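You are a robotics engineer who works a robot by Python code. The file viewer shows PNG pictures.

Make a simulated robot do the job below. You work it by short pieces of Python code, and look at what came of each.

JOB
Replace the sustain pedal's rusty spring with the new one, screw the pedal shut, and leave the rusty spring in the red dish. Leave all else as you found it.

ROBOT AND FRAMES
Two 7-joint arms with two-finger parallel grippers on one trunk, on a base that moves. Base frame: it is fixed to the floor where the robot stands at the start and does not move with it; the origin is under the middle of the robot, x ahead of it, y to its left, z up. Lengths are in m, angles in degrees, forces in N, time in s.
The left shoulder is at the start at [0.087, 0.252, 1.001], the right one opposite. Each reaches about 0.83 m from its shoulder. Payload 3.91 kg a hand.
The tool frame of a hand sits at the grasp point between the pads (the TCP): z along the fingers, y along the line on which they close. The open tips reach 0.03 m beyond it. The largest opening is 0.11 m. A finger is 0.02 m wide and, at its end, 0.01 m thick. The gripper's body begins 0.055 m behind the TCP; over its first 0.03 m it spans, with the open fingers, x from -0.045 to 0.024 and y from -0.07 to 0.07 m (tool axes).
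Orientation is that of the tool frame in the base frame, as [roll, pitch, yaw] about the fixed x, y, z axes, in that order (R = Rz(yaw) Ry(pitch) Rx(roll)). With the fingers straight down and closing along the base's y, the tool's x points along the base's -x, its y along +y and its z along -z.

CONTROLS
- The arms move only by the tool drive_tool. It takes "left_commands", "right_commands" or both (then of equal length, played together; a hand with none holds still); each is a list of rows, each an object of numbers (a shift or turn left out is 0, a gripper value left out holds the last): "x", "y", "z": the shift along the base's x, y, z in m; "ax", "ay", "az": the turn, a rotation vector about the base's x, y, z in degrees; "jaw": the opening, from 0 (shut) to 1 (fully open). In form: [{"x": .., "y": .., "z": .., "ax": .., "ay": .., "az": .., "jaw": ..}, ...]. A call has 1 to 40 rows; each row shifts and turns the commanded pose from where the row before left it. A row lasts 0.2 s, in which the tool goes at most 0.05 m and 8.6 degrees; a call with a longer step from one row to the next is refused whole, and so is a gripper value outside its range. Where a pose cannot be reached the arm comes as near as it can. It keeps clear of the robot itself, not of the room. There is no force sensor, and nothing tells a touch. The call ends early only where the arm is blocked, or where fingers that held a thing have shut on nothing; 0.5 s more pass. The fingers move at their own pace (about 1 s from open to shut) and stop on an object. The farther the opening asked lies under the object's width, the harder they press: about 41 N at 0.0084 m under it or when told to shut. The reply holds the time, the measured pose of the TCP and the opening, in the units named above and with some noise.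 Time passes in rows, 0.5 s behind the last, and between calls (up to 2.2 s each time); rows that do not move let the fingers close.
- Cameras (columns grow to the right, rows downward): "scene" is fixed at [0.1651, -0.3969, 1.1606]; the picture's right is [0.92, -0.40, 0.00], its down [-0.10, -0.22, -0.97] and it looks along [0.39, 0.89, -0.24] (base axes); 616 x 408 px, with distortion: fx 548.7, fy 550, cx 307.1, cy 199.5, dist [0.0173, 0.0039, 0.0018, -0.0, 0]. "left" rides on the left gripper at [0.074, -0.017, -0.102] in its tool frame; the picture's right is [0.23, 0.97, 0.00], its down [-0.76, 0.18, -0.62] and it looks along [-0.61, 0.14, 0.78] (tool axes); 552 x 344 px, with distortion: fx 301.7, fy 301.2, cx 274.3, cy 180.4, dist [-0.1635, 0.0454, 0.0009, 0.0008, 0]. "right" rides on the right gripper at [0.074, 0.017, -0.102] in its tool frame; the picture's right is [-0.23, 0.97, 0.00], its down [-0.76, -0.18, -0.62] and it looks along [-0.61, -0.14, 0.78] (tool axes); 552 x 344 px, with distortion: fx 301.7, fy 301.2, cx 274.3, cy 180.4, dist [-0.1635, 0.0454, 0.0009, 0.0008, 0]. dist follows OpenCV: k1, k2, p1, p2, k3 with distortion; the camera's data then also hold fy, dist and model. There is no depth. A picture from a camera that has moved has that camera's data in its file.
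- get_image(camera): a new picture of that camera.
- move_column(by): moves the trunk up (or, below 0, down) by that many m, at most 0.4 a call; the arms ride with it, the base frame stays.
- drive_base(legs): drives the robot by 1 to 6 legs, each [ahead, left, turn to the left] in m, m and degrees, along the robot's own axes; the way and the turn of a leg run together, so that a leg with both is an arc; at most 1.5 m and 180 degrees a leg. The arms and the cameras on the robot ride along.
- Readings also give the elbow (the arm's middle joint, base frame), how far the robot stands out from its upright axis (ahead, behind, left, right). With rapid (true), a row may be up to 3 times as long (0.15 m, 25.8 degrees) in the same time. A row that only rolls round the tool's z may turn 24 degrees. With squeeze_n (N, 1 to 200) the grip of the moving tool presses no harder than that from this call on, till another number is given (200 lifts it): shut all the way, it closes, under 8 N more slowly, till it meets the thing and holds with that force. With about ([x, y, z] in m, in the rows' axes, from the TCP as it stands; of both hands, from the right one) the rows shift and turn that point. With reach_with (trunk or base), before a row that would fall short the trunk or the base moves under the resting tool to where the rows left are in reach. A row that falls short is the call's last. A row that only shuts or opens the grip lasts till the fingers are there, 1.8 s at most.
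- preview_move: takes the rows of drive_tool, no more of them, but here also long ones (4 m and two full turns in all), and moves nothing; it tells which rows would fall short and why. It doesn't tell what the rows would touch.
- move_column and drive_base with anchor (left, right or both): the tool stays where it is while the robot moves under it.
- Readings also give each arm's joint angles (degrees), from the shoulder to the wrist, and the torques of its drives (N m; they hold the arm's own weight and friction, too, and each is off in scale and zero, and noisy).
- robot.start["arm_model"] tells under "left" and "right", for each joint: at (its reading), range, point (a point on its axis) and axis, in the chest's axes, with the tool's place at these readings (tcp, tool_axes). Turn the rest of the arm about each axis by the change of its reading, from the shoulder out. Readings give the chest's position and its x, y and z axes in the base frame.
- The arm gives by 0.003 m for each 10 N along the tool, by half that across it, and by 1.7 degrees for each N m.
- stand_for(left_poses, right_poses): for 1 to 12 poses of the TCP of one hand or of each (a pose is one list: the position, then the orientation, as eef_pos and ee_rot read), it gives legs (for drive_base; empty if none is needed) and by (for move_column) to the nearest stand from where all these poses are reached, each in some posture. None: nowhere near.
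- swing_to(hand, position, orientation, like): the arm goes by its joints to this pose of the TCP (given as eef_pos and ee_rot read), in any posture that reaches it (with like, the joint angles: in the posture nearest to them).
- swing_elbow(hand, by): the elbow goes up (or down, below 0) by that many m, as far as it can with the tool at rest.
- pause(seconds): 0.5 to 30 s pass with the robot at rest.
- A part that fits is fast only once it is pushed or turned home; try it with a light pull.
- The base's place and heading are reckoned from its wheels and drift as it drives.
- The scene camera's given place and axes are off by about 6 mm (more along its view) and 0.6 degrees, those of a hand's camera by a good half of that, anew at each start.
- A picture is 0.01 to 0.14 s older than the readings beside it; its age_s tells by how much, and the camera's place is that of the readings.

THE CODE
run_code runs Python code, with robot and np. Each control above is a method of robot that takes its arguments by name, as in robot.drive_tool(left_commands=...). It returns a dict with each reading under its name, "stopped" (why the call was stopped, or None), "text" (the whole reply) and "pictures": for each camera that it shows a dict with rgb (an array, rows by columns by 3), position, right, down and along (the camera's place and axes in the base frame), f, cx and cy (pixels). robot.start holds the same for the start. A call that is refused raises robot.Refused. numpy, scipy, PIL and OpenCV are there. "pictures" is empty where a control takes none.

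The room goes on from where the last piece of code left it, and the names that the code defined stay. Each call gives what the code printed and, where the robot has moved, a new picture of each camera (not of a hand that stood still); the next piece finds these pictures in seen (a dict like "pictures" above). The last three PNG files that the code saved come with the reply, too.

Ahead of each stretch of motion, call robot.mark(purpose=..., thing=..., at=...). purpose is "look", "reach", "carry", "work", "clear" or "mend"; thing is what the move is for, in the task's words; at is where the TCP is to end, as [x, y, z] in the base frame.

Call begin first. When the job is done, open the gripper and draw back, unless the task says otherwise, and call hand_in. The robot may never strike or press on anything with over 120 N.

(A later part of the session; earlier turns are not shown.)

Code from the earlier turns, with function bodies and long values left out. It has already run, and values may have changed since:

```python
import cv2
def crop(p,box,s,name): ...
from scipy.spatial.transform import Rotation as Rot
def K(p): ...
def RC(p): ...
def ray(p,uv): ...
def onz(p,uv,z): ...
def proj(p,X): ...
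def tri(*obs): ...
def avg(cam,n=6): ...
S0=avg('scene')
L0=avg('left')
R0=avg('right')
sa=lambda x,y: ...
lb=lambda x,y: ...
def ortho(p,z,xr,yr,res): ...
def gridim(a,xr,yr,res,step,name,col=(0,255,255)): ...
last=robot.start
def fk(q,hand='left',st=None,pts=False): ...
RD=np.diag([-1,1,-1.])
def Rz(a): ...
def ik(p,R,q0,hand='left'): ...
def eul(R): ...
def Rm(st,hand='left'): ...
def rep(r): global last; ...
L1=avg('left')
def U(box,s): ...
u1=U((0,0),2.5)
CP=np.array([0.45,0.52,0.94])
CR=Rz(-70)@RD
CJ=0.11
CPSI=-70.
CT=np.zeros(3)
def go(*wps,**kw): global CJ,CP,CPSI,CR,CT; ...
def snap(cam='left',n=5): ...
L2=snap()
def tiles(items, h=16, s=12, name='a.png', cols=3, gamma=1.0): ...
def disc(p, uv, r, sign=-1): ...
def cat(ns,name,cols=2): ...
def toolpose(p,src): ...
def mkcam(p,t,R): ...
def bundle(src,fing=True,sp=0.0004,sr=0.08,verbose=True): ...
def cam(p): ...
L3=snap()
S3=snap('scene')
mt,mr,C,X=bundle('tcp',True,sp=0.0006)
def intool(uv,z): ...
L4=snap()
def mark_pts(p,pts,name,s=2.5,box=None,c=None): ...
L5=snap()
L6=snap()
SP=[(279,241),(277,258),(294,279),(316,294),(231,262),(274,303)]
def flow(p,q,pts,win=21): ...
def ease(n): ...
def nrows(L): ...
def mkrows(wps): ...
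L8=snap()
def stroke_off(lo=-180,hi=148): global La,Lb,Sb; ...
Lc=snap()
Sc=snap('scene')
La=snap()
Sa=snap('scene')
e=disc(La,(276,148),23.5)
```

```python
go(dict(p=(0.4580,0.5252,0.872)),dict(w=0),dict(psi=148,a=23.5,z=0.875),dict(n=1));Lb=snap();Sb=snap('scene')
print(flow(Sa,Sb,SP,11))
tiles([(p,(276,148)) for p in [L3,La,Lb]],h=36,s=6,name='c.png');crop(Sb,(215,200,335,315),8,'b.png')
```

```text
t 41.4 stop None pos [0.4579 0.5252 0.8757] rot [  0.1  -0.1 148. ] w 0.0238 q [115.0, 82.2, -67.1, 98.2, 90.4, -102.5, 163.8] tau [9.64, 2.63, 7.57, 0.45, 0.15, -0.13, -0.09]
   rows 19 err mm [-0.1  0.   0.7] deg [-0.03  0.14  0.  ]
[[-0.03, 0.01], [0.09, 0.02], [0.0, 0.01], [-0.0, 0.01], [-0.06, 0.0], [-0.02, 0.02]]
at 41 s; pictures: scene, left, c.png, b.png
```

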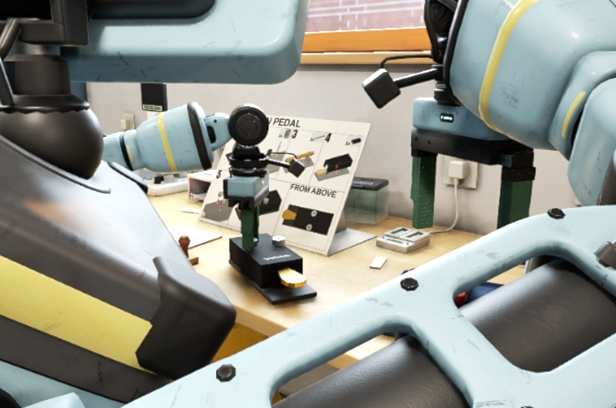

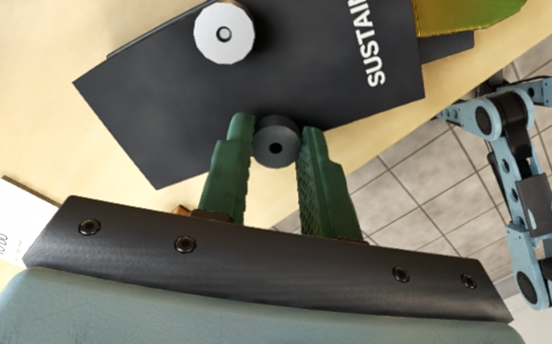

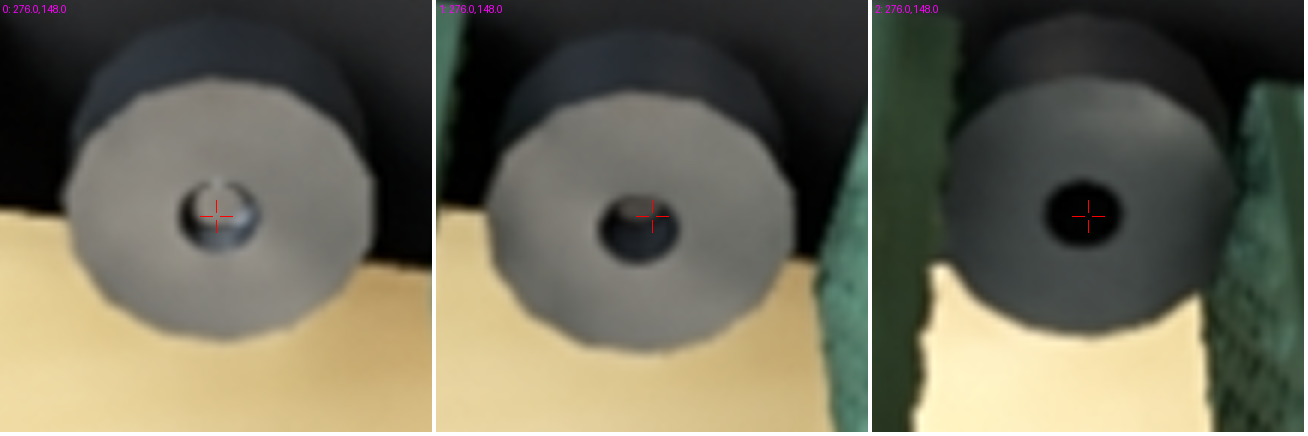

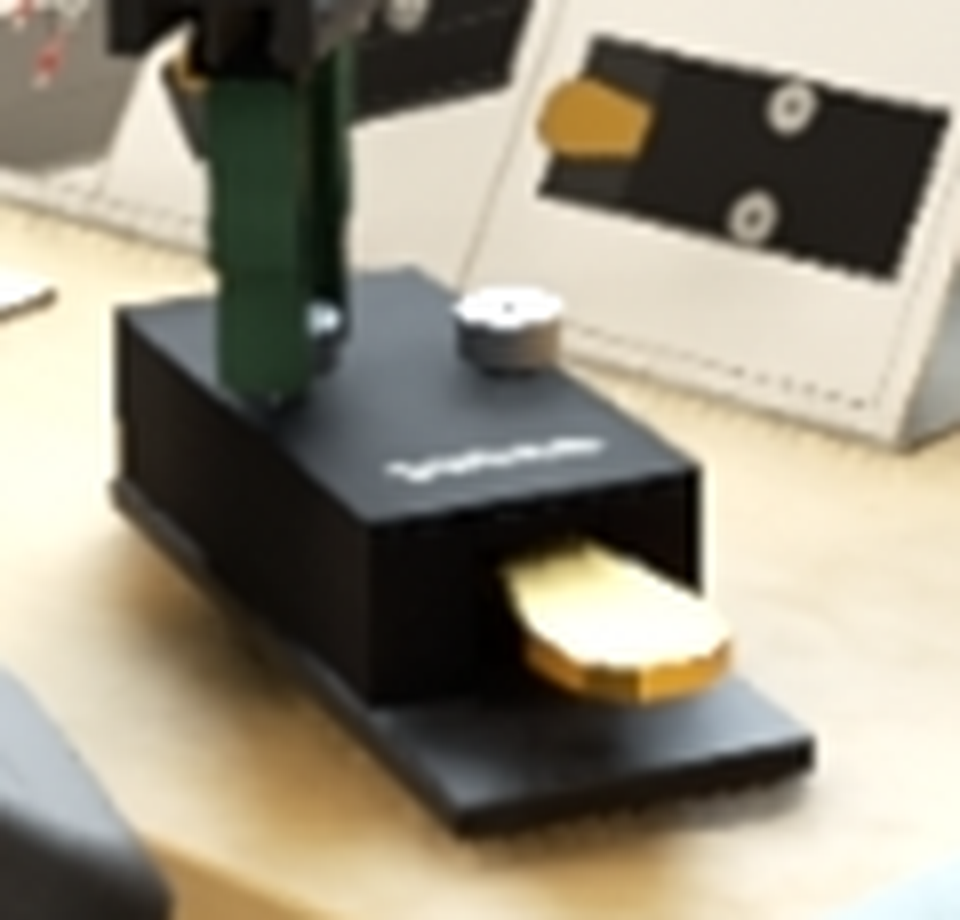

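```python
robot.mark(purpose='carry',thing='thumb nut of the sustain pedal',at=[0.458,0.525,0.90])
r=go(dict(z=0.879,n=2))
if r['left_eef_pos'][2]>0.8778:
    r=go(dict(z=0.903,v=0.008))
L10=snap();S10=snap('scene');print(flow(Sa,S10,SP,11))
crop(S10,(215,200,335,315),8,'b.png');crop(L10,(170,40,400,200),5,'a.png')
print('card corner',tri((cam(L1),u1(1160,315)),(S0,sa(692,777))),'pad',tri((cam(L0),lb(1058,207)),(cam(L2),u1(37,207)),(cam(L6),u1(1,455))))
print('tray',tri((cam(L4),u1(1190,640)),(cam(L0),(146,172))))
print('stamp',tri((cam(L3),(112.5,151)),(cam(L2),u1(296,280)),(cam(L4),u1(186,18)),(cam(L0),lb(867,152))))
```

```text
t 42.2 stop None pos [0.4578 0.5242 0.8798] rot [  0.1   0.  147.8] w 0.0238 q [115.4, 81.8, -66.7, 97.8, 90.4, -103.3, 163.6] tau [9.5, 2.77, 7.85, 0.84, 0.04, 0.17, -0.19]
   rows 2 err mm [-0.2 -1.   0.8] deg [-0.08  0.05 -0.2 ]
t 43.3 stop None pos [0.4572 0.5243 0.9019] rot [  0.1   0.1 147.8] w 0.0238 q [117.4, 81.0, -64.7, 96.9, 90.9, -107.1, 163.6] tau [9.14, 2.2, 6.83, 0.46, 0.03, -0.1, -0.08]
   rows 4 err mm [-0.8 -0.9 -1.1] deg [-0.14 -0.03 -0.2 ]
[[-0.14, 0.05], [0.11, 0.03], [0.01, 0.01], [-0.0, 0.01], [-0.06, -0.01], [0.05, 0.01]]
card corner (array([0.6438, 0.5782, 0.7731]), [0.0041, 0.0041]) pad (array([0.4188, 0.7422, 0.7916]), [0.0361, 0.0311, 0.0632])
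tray (array([0.5514, 0.2605, 0.7859]), [0.0003, 0.0003])
stamp (array([0.3853, 0.6413, 0.7798]), [0.0009, 0.0003, 0.0003, 0.0009])
at 43 s; pictures: scene, left, b.png, a.png
```

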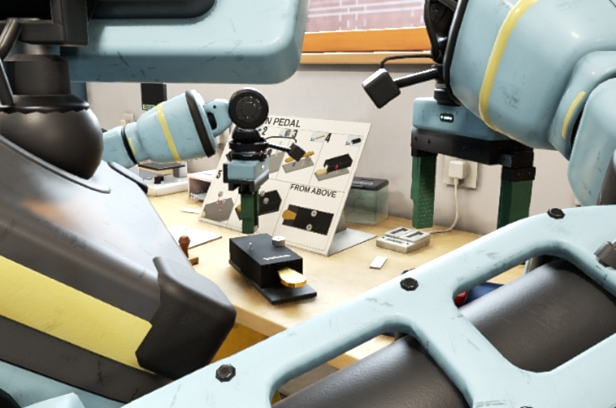

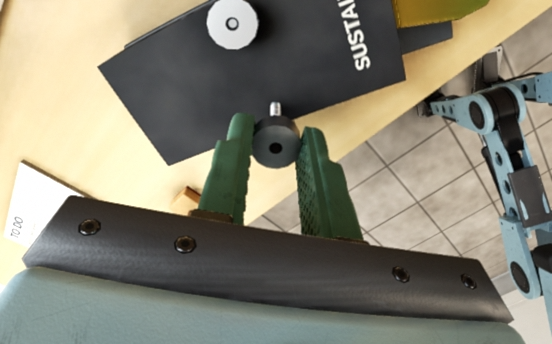

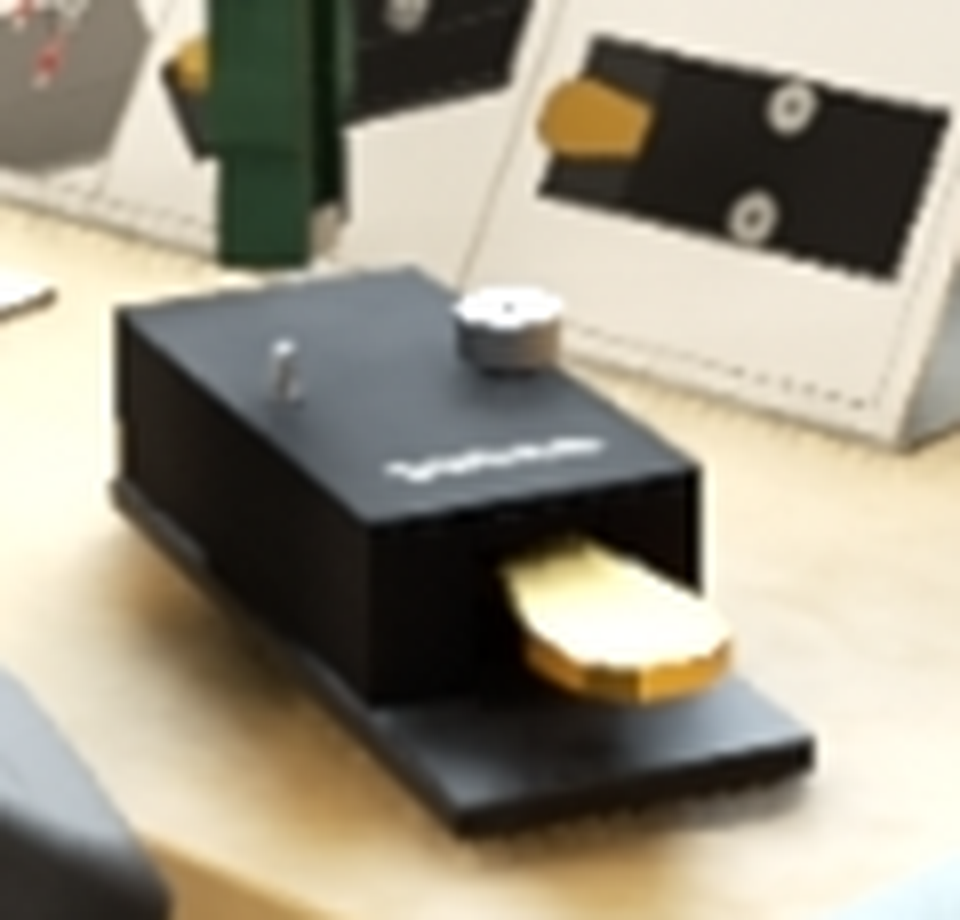

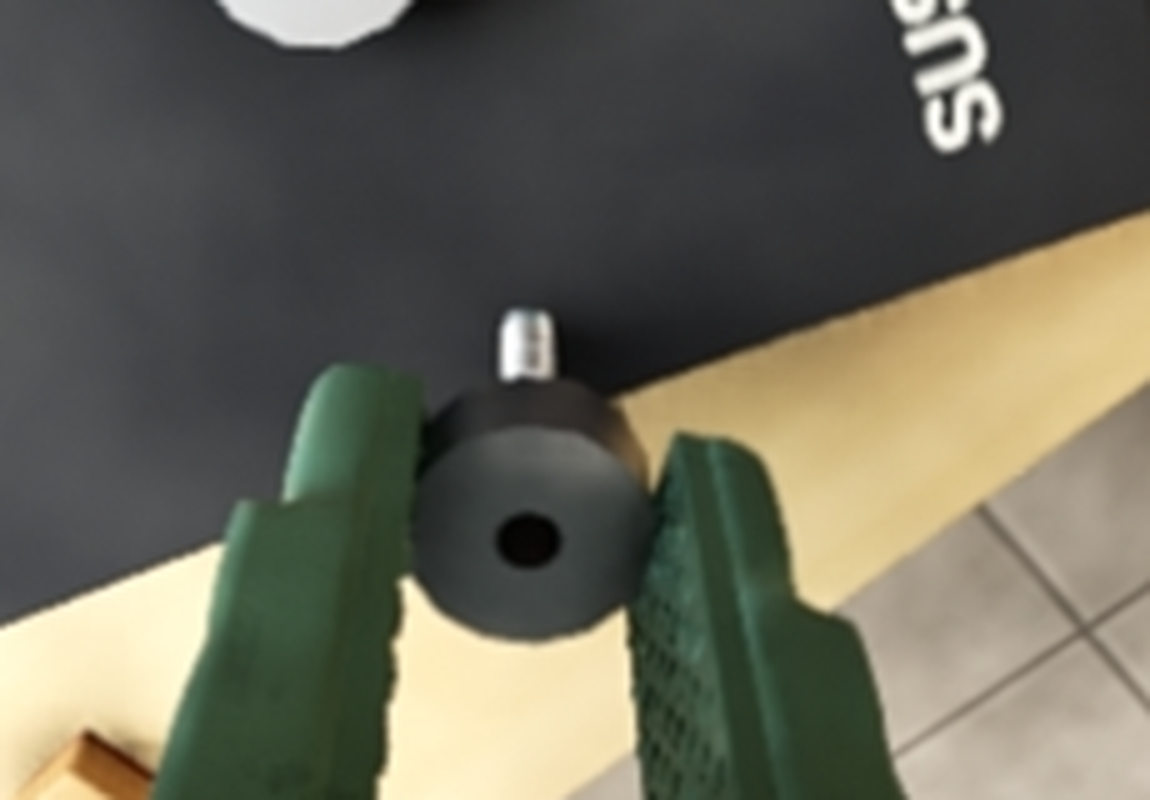

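```python
xr=(0.28,0.86);yr=(0.05,0.8);res=0.0006
def masked(p):
    q=dict(p);m=np.ones((344,552),np.uint8);cv2.fillPoly(m,[np.array([(0,255),(70,194),(480,257),(552,340),(552,344),(0,344)])],0)
    a=p['rgb'].astype(int);g=(a[...,1]>a[...,0]+12)&(a[...,1]>a[...,2]+2);m[cv2.dilate(g.astype(np.uint8),np.ones((5,5)))>0]=0
    q['rgb']=np.maximum(p['rgb'],1)*m[...,None];return q
out=ortho(R0,0.78,xr,yr,res)
for p in [L0,L5,L6,L2,L4,L1]:
    o=ortho(masked(cam(p)),0.78,xr,yr,res);m=cv2.erode((o.sum(2)>2).astype(np.uint8),np.ones((7,7)))>0;out[m]=o[m]
gridim(out,xr,yr,res,0.05,'a.png')
print('pad',tri((cam(L0),lb(1058,207)),(cam(L2),u1(37,207)),(cam(L3),(5,135))))
print('pad2',tri((cam(L0),lb(1029,397)),(cam(L10),(21,162)),(cam(L6),u1(1,455))))
```

```text
pad (array([0.3841, 0.7354, 0.7813]), [0.0009, 0.0005, 0.0012])
pad2 (array([0.4722, 0.788 , 0.7845]), [0.0007, 0.001, 0.0004])
at 43 s; pictures: a.png
```

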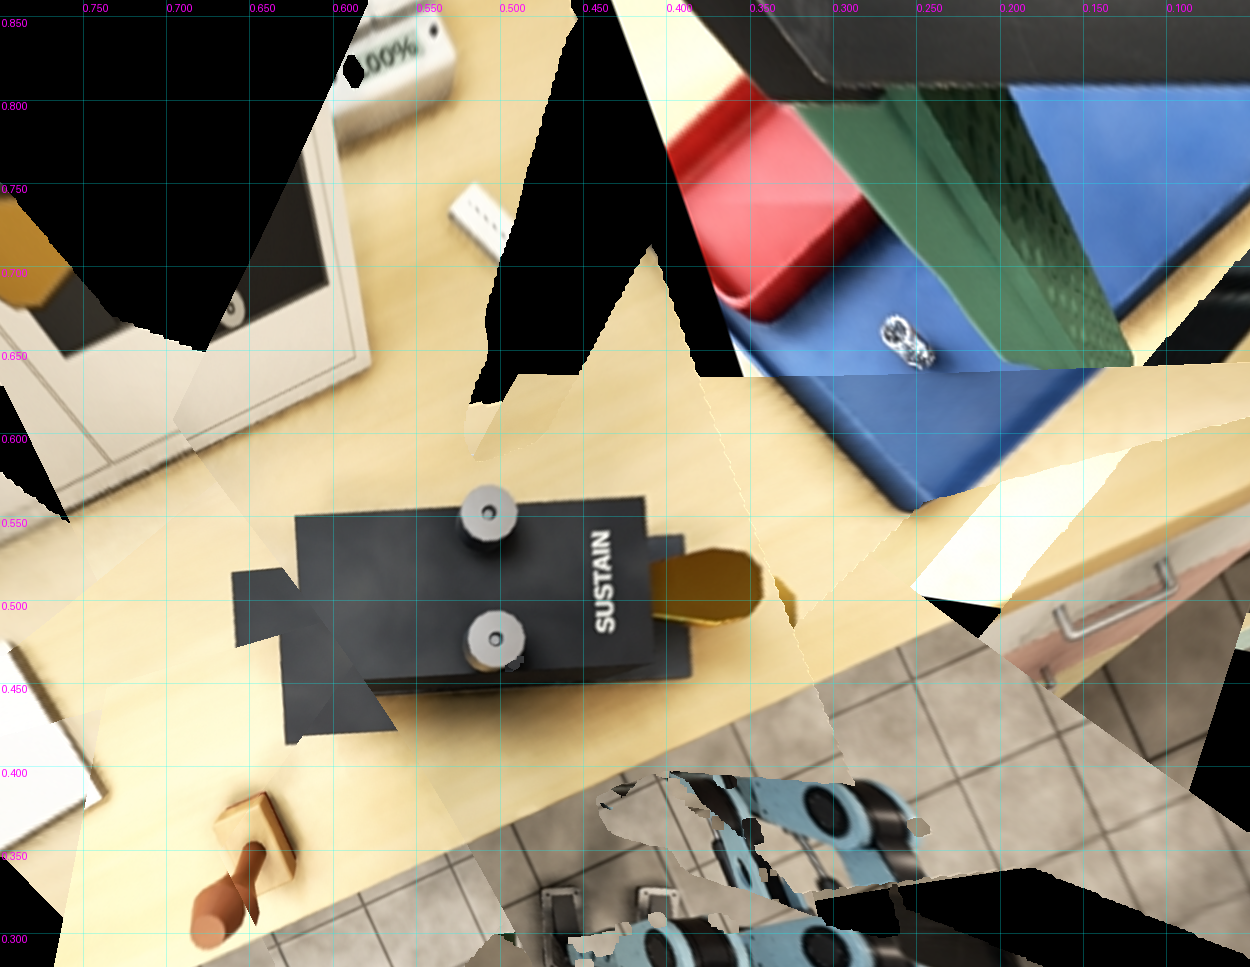

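```python
robot.mark(purpose='carry',thing='thumb nut of the sustain pedal',at=[0.508,0.312,0.814])
r=go(dict(p=(0.503,0.335,0.89),psi=0,a=20,v=0.035),dict(p=(0.508,0.312,0.845),psi=-30,a=20,v=0.03),dict(z=0.8145,v=0.012))
L11=snap();S11=snap('scene');crop(L11,(0,0,552,344),2.5,'a.png')
```

```text
Traceback (most recent call last):
  File "code26", line 3, in <module>
    r=go(dict(p=(0.503,0.335,0.89),psi=0,a=20,v=0.035),dict(p=(0.508,0.312,0.845),psi=-30,a=20,v=0.03),dict(z=0.8145,v=0.012))
  File "code9", line 25, in go
    r=robot.drive_tool(left_commands=rows,**kw)
Refused: row 2 steps farther than a row can; nothing moved
at 43 s; pictures: scene
```

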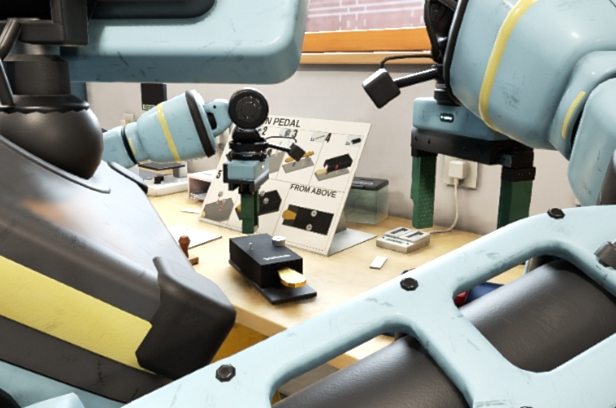

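```python
def rounded(pts,rad):
    pts=[np.array(p,float) for p in pts];out=[pts[0]]
    for a,b,c in zip(pts,pts[1:],pts[2:]):
        la,lc=np.linalg.norm(a-b),np.linalg.norm(c-b);ra=min(rad,la*(0.9 if a is pts[0] else .5));rc=min(rad,lc*(0.9 if c is pts[-1] else .5))
        s=b+(a-b)*ra/la;e=b+(c-b)*rc/lc
        for t in np.linspace(0,1,15): out.append((1-t)**2*s+2*t*(1-t)*b+t*t*e)
    out.append(pts[-1]);out=np.array(out);L=np.r_[0,np.cumsum(np.linalg.norm(np.diff(out,axis=0),axis=1)+1e-12)]
    return (lambda s:np.array([np.interp(s*L[-1],L,out[:,i]) for i in range(3)])),L[-1]
def mkrows(wps):
    p,R,j,psi,tl=CP.copy(),CR.copy(),CJ,CPSI,CT.copy();rows=[];states=[]
    for w in wps:
        p1=np.array(w.get('p',p),float)+np.array(w.get('d',(0,0,0)));psi1=w.get('psi',psi);j1=w.get('w',j);tl1=np.array(w.get('tilt',tl),float)
        if 'z' in w: p1[2]=w['z']
        fn,L=rounded([p]+list(w.get('via',[]))+[p1],w.get('r',0.04))
        n=max(w.get('n',1),nrows(L/w.get('v',0.04)),nrows((abs(psi1-psi)+np.linalg.norm(tl1-tl))/w.get('a',8.5)))
        pp,RR=p.copy(),R.copy()
        for s in ease(n):
            pn=fn(s);ps=psi+(psi1-psi)*s;tn=tl+(tl1-tl)*s;Rn=Rot.from_rotvec(tn,degrees=True).as_matrix()@Rz(ps)@RD
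            rv=Rot.from_matrix(Rn@RR.T).as_rotvec(degrees=True);d=pn-pp
            row=dict(x=d[0],y=d[1],z=d[2],ax=rv[0],ay=rv[1],az=rv[2])
            if 'w' in w: row['jaw']=float(np.clip(j1/0.11,0,1))
            rows.append({k:round(float(v),7) for k,v in row.items()});states.append((pn,Rn,j1,ps,tn));pp,RR=pn,Rn
        p,R,j,psi,tl=p1,RR,j1,psi1,tl1
    return rows,states
r=go(dict(p=(0.508,0.312,0.826),via=[(0.508,0.312,0.895)],r=0.05,psi=10),dict(z=0.8145,n=2))
L11=snap();S11=snap('scene');crop(L11,(0,0,552,344),2.5,'a.png')
```

```text
t 47.8 stop None pos [0.5072 0.3122 0.8142] rot [-0.   0.  10.1] w 0.0238 q [112.3, 58.4, -72.3, 108.3, 85.4, -98.1, 58.6] tau [13.28, 2.72, 7.21, 1.3, 0.07, -0.17, -0.13]
   rows 20 err mm [-0.8  0.2 -0.3] deg [-0.  -0.   0.1]
at 48 s; pictures: scene, left, a.png
```

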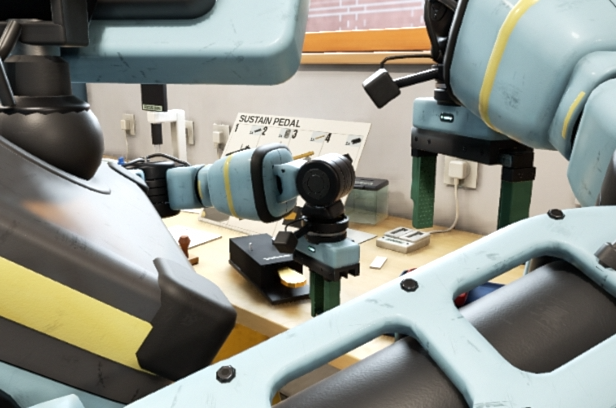

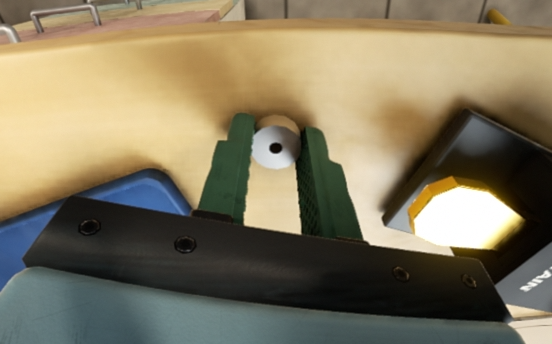

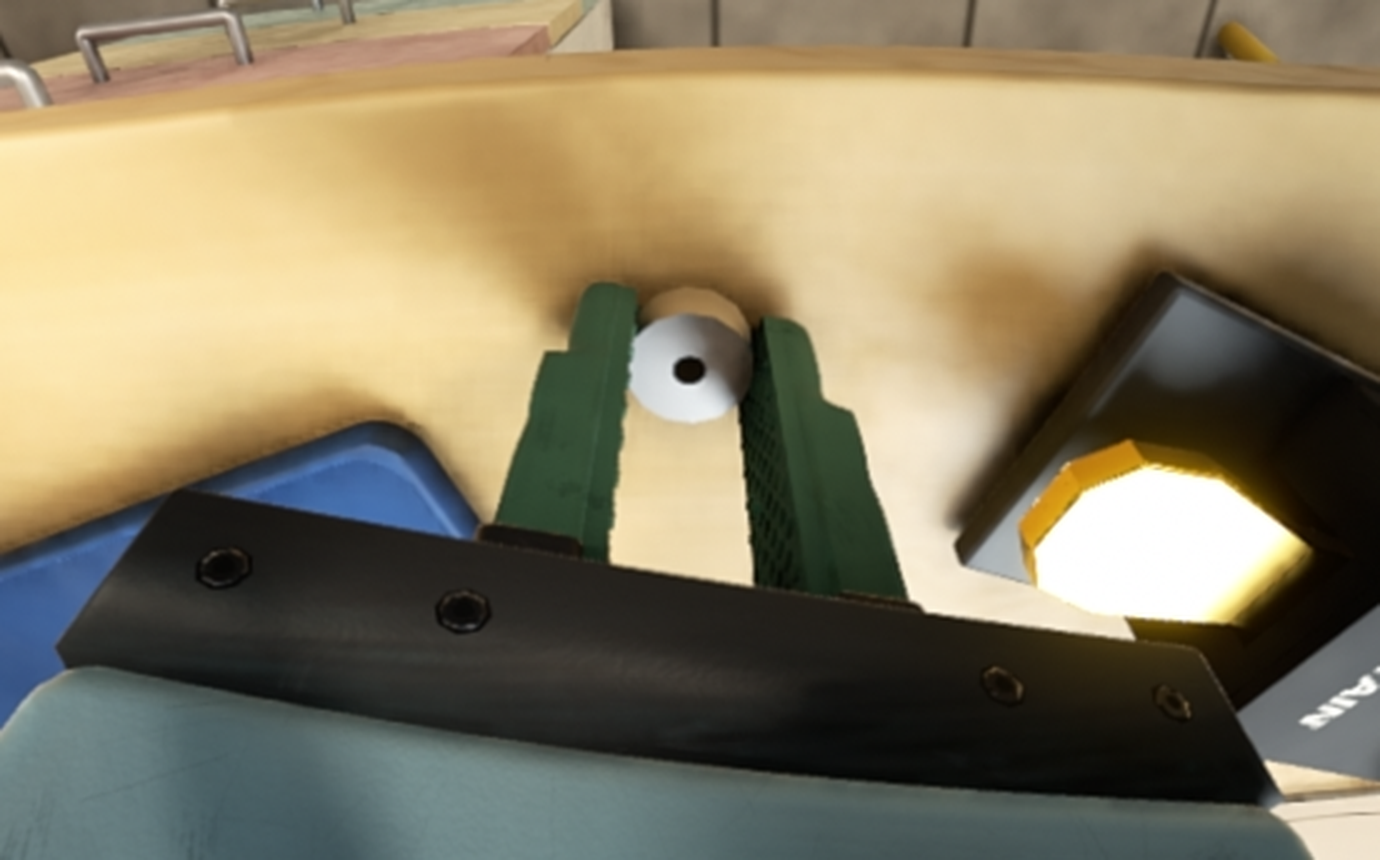

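```python
for i in range(3):
    r=go(dict(d=(0,0,-0.002),n=2))
    if r['left_eef_pos'][2]-CP[2]>0.0011: break
L12=snap();print(flow(L11,L12,[(275,148),(469,112),(385,222),(150,170)]))
```

```text
t 48.5 stop None pos [0.5074 0.3125 0.8142] rot [-0.1  0.  10.2] w 0.0238 q [112.2, 58.4, -72.2, 108.2, 85.4, -98.1, 58.5] tau [11.42, 1.83, 6.03, 1.21, -0.2, 0.05, -0.05]
   rows 2 err mm [-0.6  0.5  1.7] deg [-0.1  -0.02  0.2 ]
[[-0.04, 0.02], [-0.16, -0.53], [-0.21, -0.21], [-0.53, -0.59]]
at 49 s; pictures: scene
```

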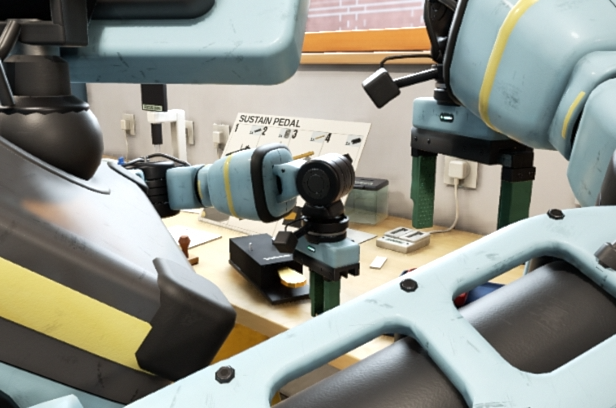

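```python
PARK_A=(np.array([0.5074,0.3125,0.8142]),10.)
robot.mark(purpose='clear',thing='thumb nut of the sustain pedal',at=[0.508,0.312,0.84])
go(dict(z=0.8141),dict(w=0.036),dict(z=0.845,v=0.02))
L13=snap()
robot.mark(purpose='reach',thing='second thumb nut of the sustain pedal',at=[0.5135,0.5282,0.8695])
go(dict(p=(0.5135,0.5282,0.888),via=[(0.508,0.312,0.905),(0.5135,0.5282,0.91)],psi=-165),dict(z=0.8695,psi=-177,v=0.009))
La=snap();Sa=snap('scene')
def nutoff(p,z=0.0196):
    e=disc(p,(275.5,148),23.5);e=disc(p,e[0],23.5);o=intool((e[0][0],e[0][1]+0.9),z);t,R=toolpose(p,'tcp');print('nut in tool',o,'world',t+R@o,e[1]);return t+R@o
nutoff(La)
crop(La,(170,40,400,200),5,'a.png');crop(L13,(0,0,552,344),2,'b.png')
```

```text
t 49.9 stop None pos [0.5083 0.3121 0.8444] rot [-0.2  0.1  9.7] w 0.0356 q [114.9, 57.8, -70.2, 107.7, 87.8, -101.8, 58.3] tau [14.52, 1.33, 7.08, 0.86, 0.02, -0.13, -0.09]
   rows 4 err mm [ 0.3  0.1 -0.6] deg [-0.21  0.06 -0.3 ]
t 55.3 stop None pos [0.5125 0.5288 0.8688] rot [   0.    -0.2 -176.9] w 0.0356 q [117.7, 72.8, -69.6, 85.5, 86.7, -102.7, -165.0] tau [11.58, 2.98, 6.87, 1.01, 0.08, -0.02, -0.04]
   rows 25 err mm [-1.   0.6 -0.7] deg [-0.01  0.2   0.1 ]
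nut in tool [0.002  0.0009 0.0196] world [0.5145 0.528  0.8492] (47.31631088256836, 53.206607818603516)
at 55 s; pictures: scene, left, a.png, b.png
```

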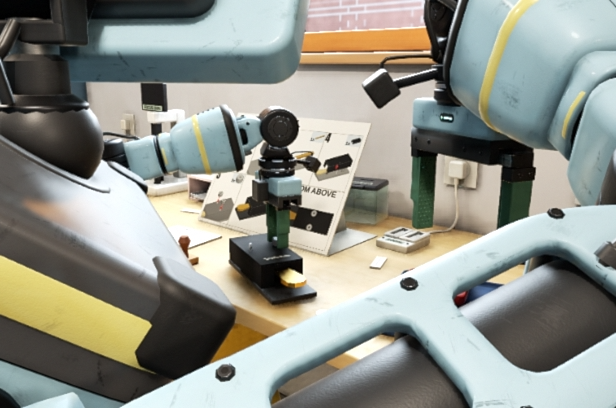

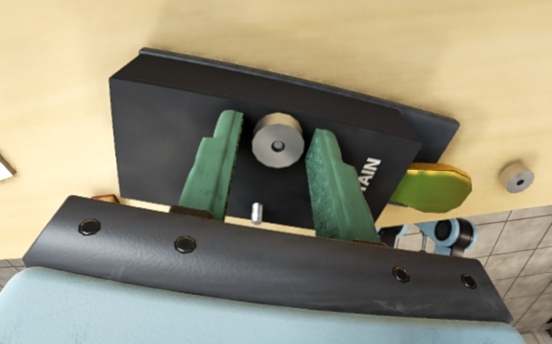

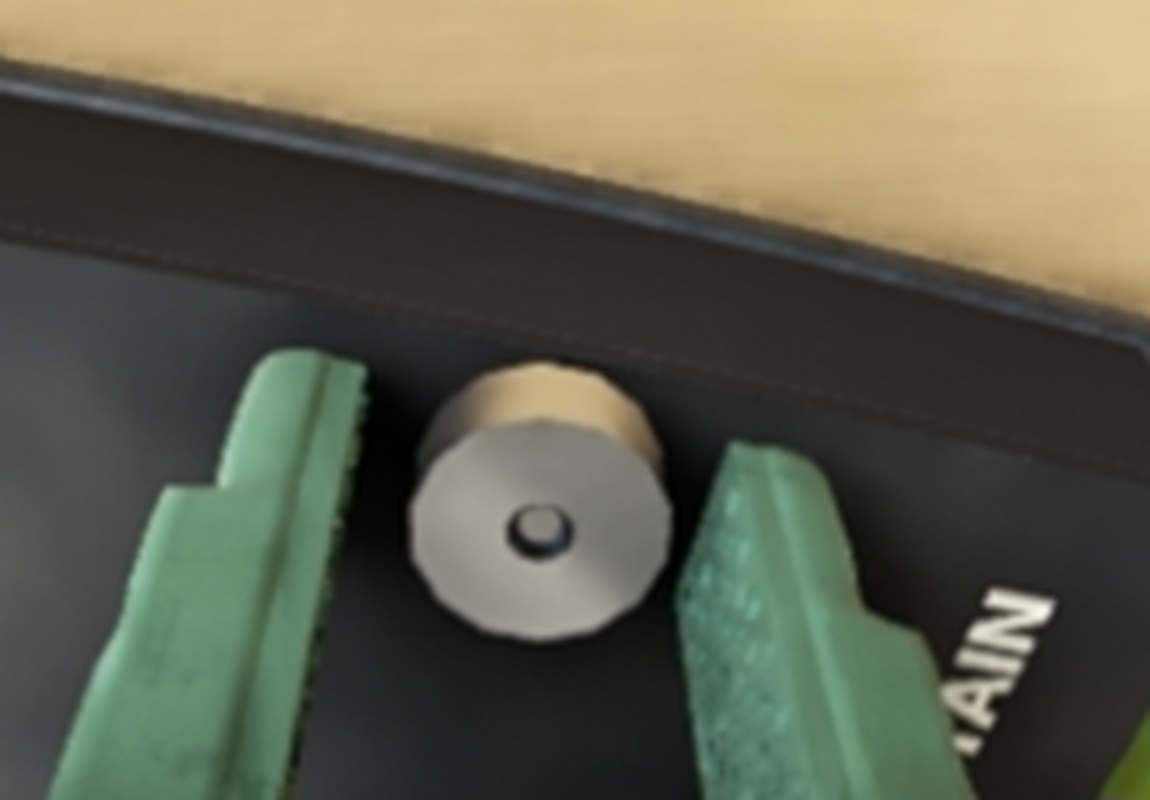

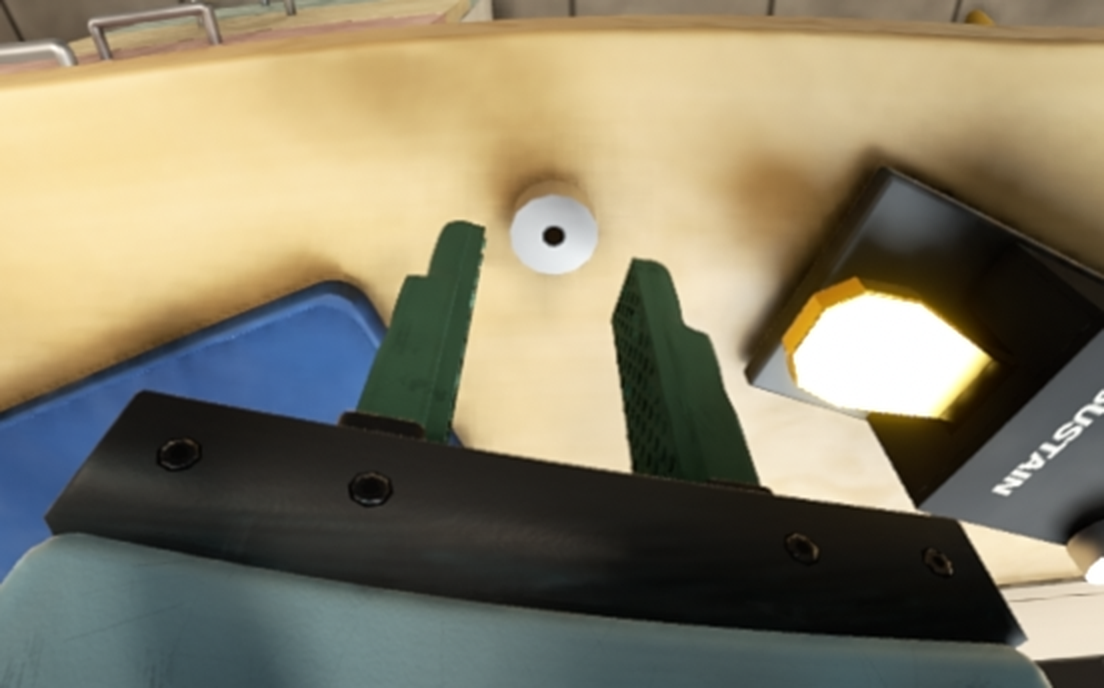

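```python
LB0=La
o=intool((277.5,145.7),0.0191);t,R=toolpose(La,'tcp');print(o,t+R@o)
robot.mark(purpose='work',thing='second thumb nut of the sustain pedal',at=[0.5139,0.5282,0.873])
z=0.8695
go(dict(p=(0.5139,0.5282,z)),dict(w=0),dict(psi=153,a=23.5,z=z+0.001))
Lb=snap();LB1=Lb
for i in range(2):
    z+=0.00092
    go(dict(w=0.033),dict(psi=-177,a=23.5,z=z),dict(w=0),dict(psi=153,a=23.5,z=z+0.001))
    if last['stopped']: break
Lb=snap();Sb=snap('scene');print(flow(S10,Sb,SP,11))
tiles([(p,(276,148)) for p in [La,LB1,Lb]],h=36,s=6,name='c.png');crop(Sb,(215,200,335,315),8,'b.png')
```

```text
[0.0017 0.0006 0.0191] [0.5141 0.5283 0.8497]
t 59.9 stop None pos [0.5134 0.529  0.87  ] rot [ -0.3   0.1 153.1] w 0.0243 q [114.2, 72.5, -64.8, 85.8, 85.2, -103.8, 165.0] tau [12.15, 4.78, 7.61, 0.76, -0.14, -0.6, -0.1]
   rows 18 err mm [-0.5  0.8 -0.5] deg [ 0.22 -0.23  0.1 ]
t 68.1 stop None pos [0.5124 0.5289 0.872 ] rot [ -0.2  -0.1 153.1] w 0.0224 q [114.5, 72.3, -64.9, 85.5, 85.3, -104.2, 164.9] tau [11.26, 2.44, 7.14, 2.34, 0.47, -0.26, -0.07]
   rows 34 err mm [-1.5  0.7  0.6] deg [ 0.22 -0.    0.1 ]
t 76.1 stop None pos [0.514  0.528  0.8725] rot [ -0.1   0.  153.1] w 0.0224 q [114.1, 72.0, -63.9, 85.2, 85.1, -104.7, 164.8] tau [12.3, 4.96, 7.56, 0.96, -0.18, -0.74, 0.0]
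   rows 34 err mm [ 0.1 -0.2  0.2] deg [ 0.09 -0.05  0.1 ]
[[29.39, -32.86], [-46.19, 16.94], [0.19, -0.31], [0.05, -0.23], [-0.26, -0.1], [-0.68, -0.06]]
at 76 s; pictures: scene, left, c.png, b.png
```

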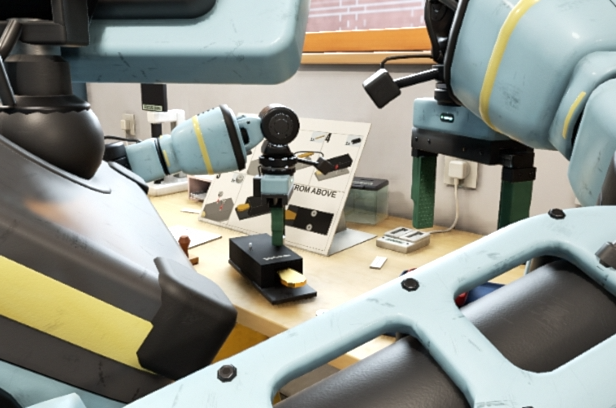

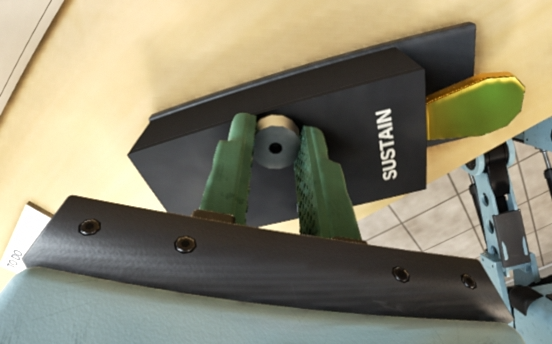

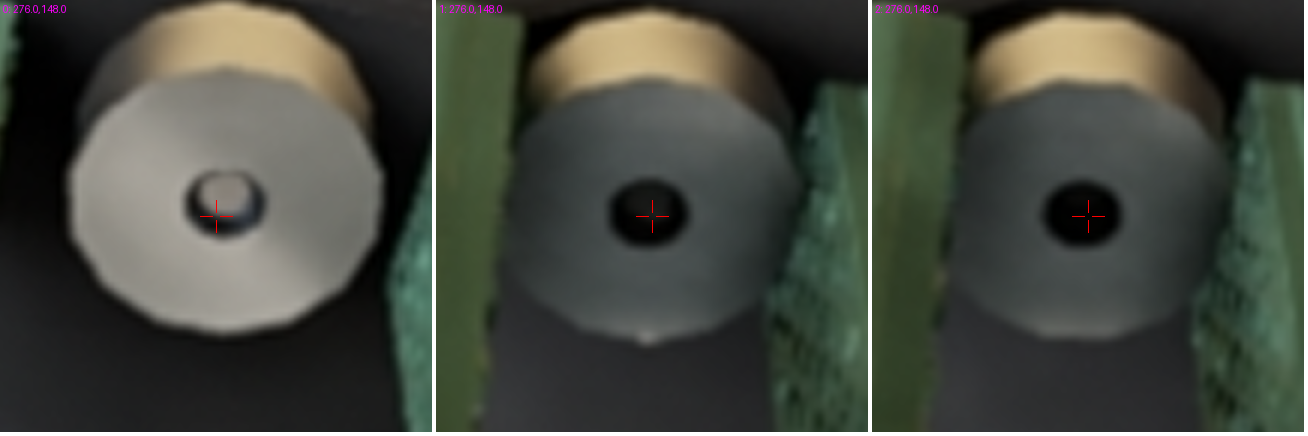

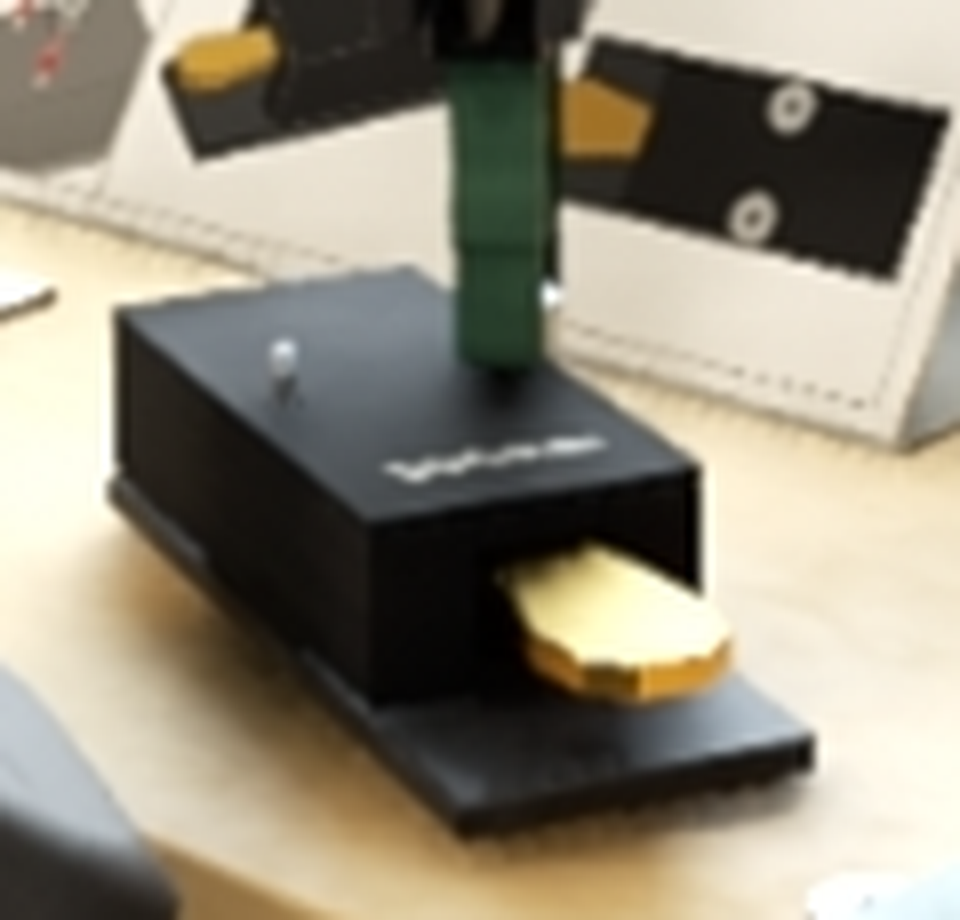

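```python
z=0.8723
go(dict(w=0.033),dict(psi=-165,a=23.5,z=z),dict(w=0),dict(psi=-15,a=23.5,z=z+0.003),dict(n=1))
if last['left_eef_pos'][2]-CP[2]<-0.0012:
    go(dict(psi=153,a=23.5,z=z+0.0033),dict(n=1))
Lb=snap();Sb2=snap('scene');print(flow(Sb,Sb2,SP[2:],11))
tiles([(p,(276,148)) for p in [La,LB1,Lb]],h=36,s=6,name='c.png')
```

```text
t 82.7 stop None pos [0.5134 0.5288 0.8768] rot [  0.   -0.3 -14.8] w 0.0223 q [116.1, 72.5, -66.2, 85.5, 85.9, -104.1, -3.0] tau [11.41, 4.26, 6.83, 1.31, -0.09, -0.72, -0.1]
   rows 26 err mm [-0.5  0.6  1.5] deg [-0.08 -0.29  0.2 ]
[[-0.16, 0.03], [0.0, 0.01], [-0.08, 0.01], [-0.06, -0.12]]
at 83 s; pictures: scene, left, c.png
```

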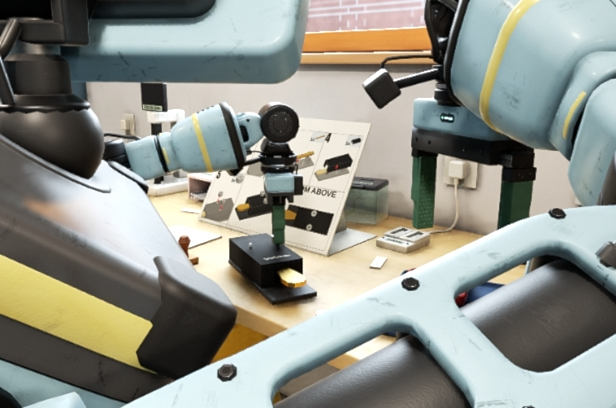

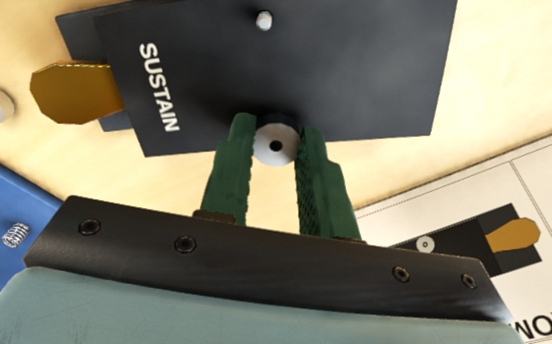

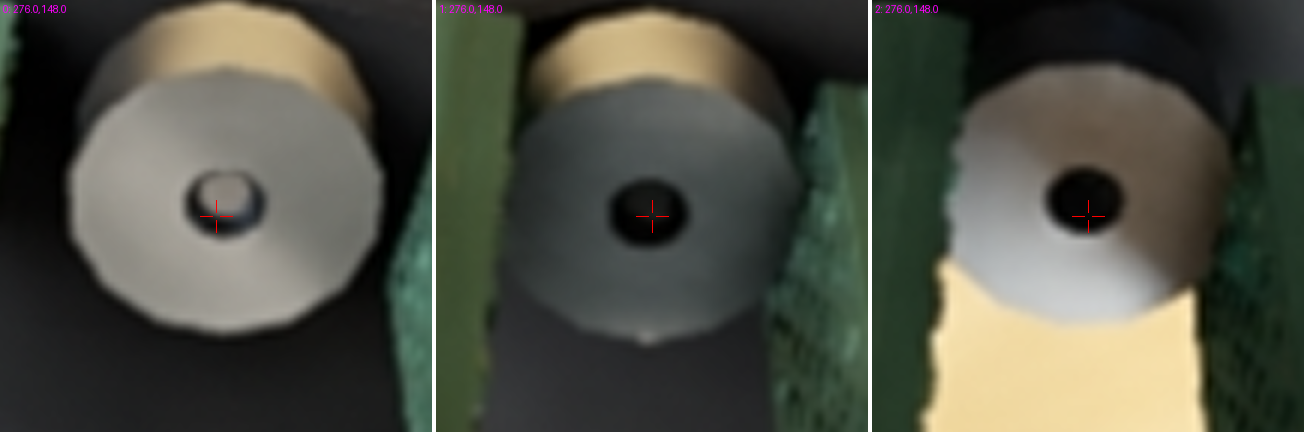

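```python
LB2=Lb
robot.mark(purpose='carry',thing='second thumb nut of the sustain pedal',at=[0.556,0.340,0.8145])
r=go(dict(z=0.899,v=0.007))
L14=snap();S14=snap('scene');f_=flow(Sb2,S14,SP[2:],11);print(f_)
if np.abs(f_).max()<1.0:
    r=go(dict(p=(0.556,0.340,0.824),via=[(0.556,0.340,0.90)],r=0.05,psi=-55,v=0.035),dict(z=0.8137,n=2))
L15=snap();crop(L14,(0,0,552,344),2.5,'a.png');crop(L15,(0,0,552,344),2.5,'b.png');crop(S14,(215,200,335,315),8,'c.png')
```

```text
t 83.8 stop None pos [0.5124 0.5292 0.8998] rot [ -0.1   0.  -14.8] w 0.0223 q [118.4, 71.5, -64.8, 84.3, 85.7, -107.9, -3.3] tau [12.53, 2.99, 7.04, 1.47, 0.04, -0.12, -0.18]
   rows 4 err mm [-1.5  1.   0.8] deg [-0.1   0.03  0.2 ]
[[-0.01, 0.01], [-0.0, 0.0], [-0.0, -0.01], [0.02, -0.01]]
t 86.2 stop None pos [0.5554 0.3405 0.8171] rot [ -0.1  -0.  -55. ] w 0.0223 q [116.0, 55.2, -75.4, 95.1, 85.2, -97.2, -16.2] tau [14.94, 2.35, 7.48, 1.37, -0.03, 0.03, -0.15]
   rows 11 err mm [-0.6  0.5  3.4] deg [-0.06  0.08  0.  ]
at 86 s; pictures: scene, left, a.png, b.png, c.png
```

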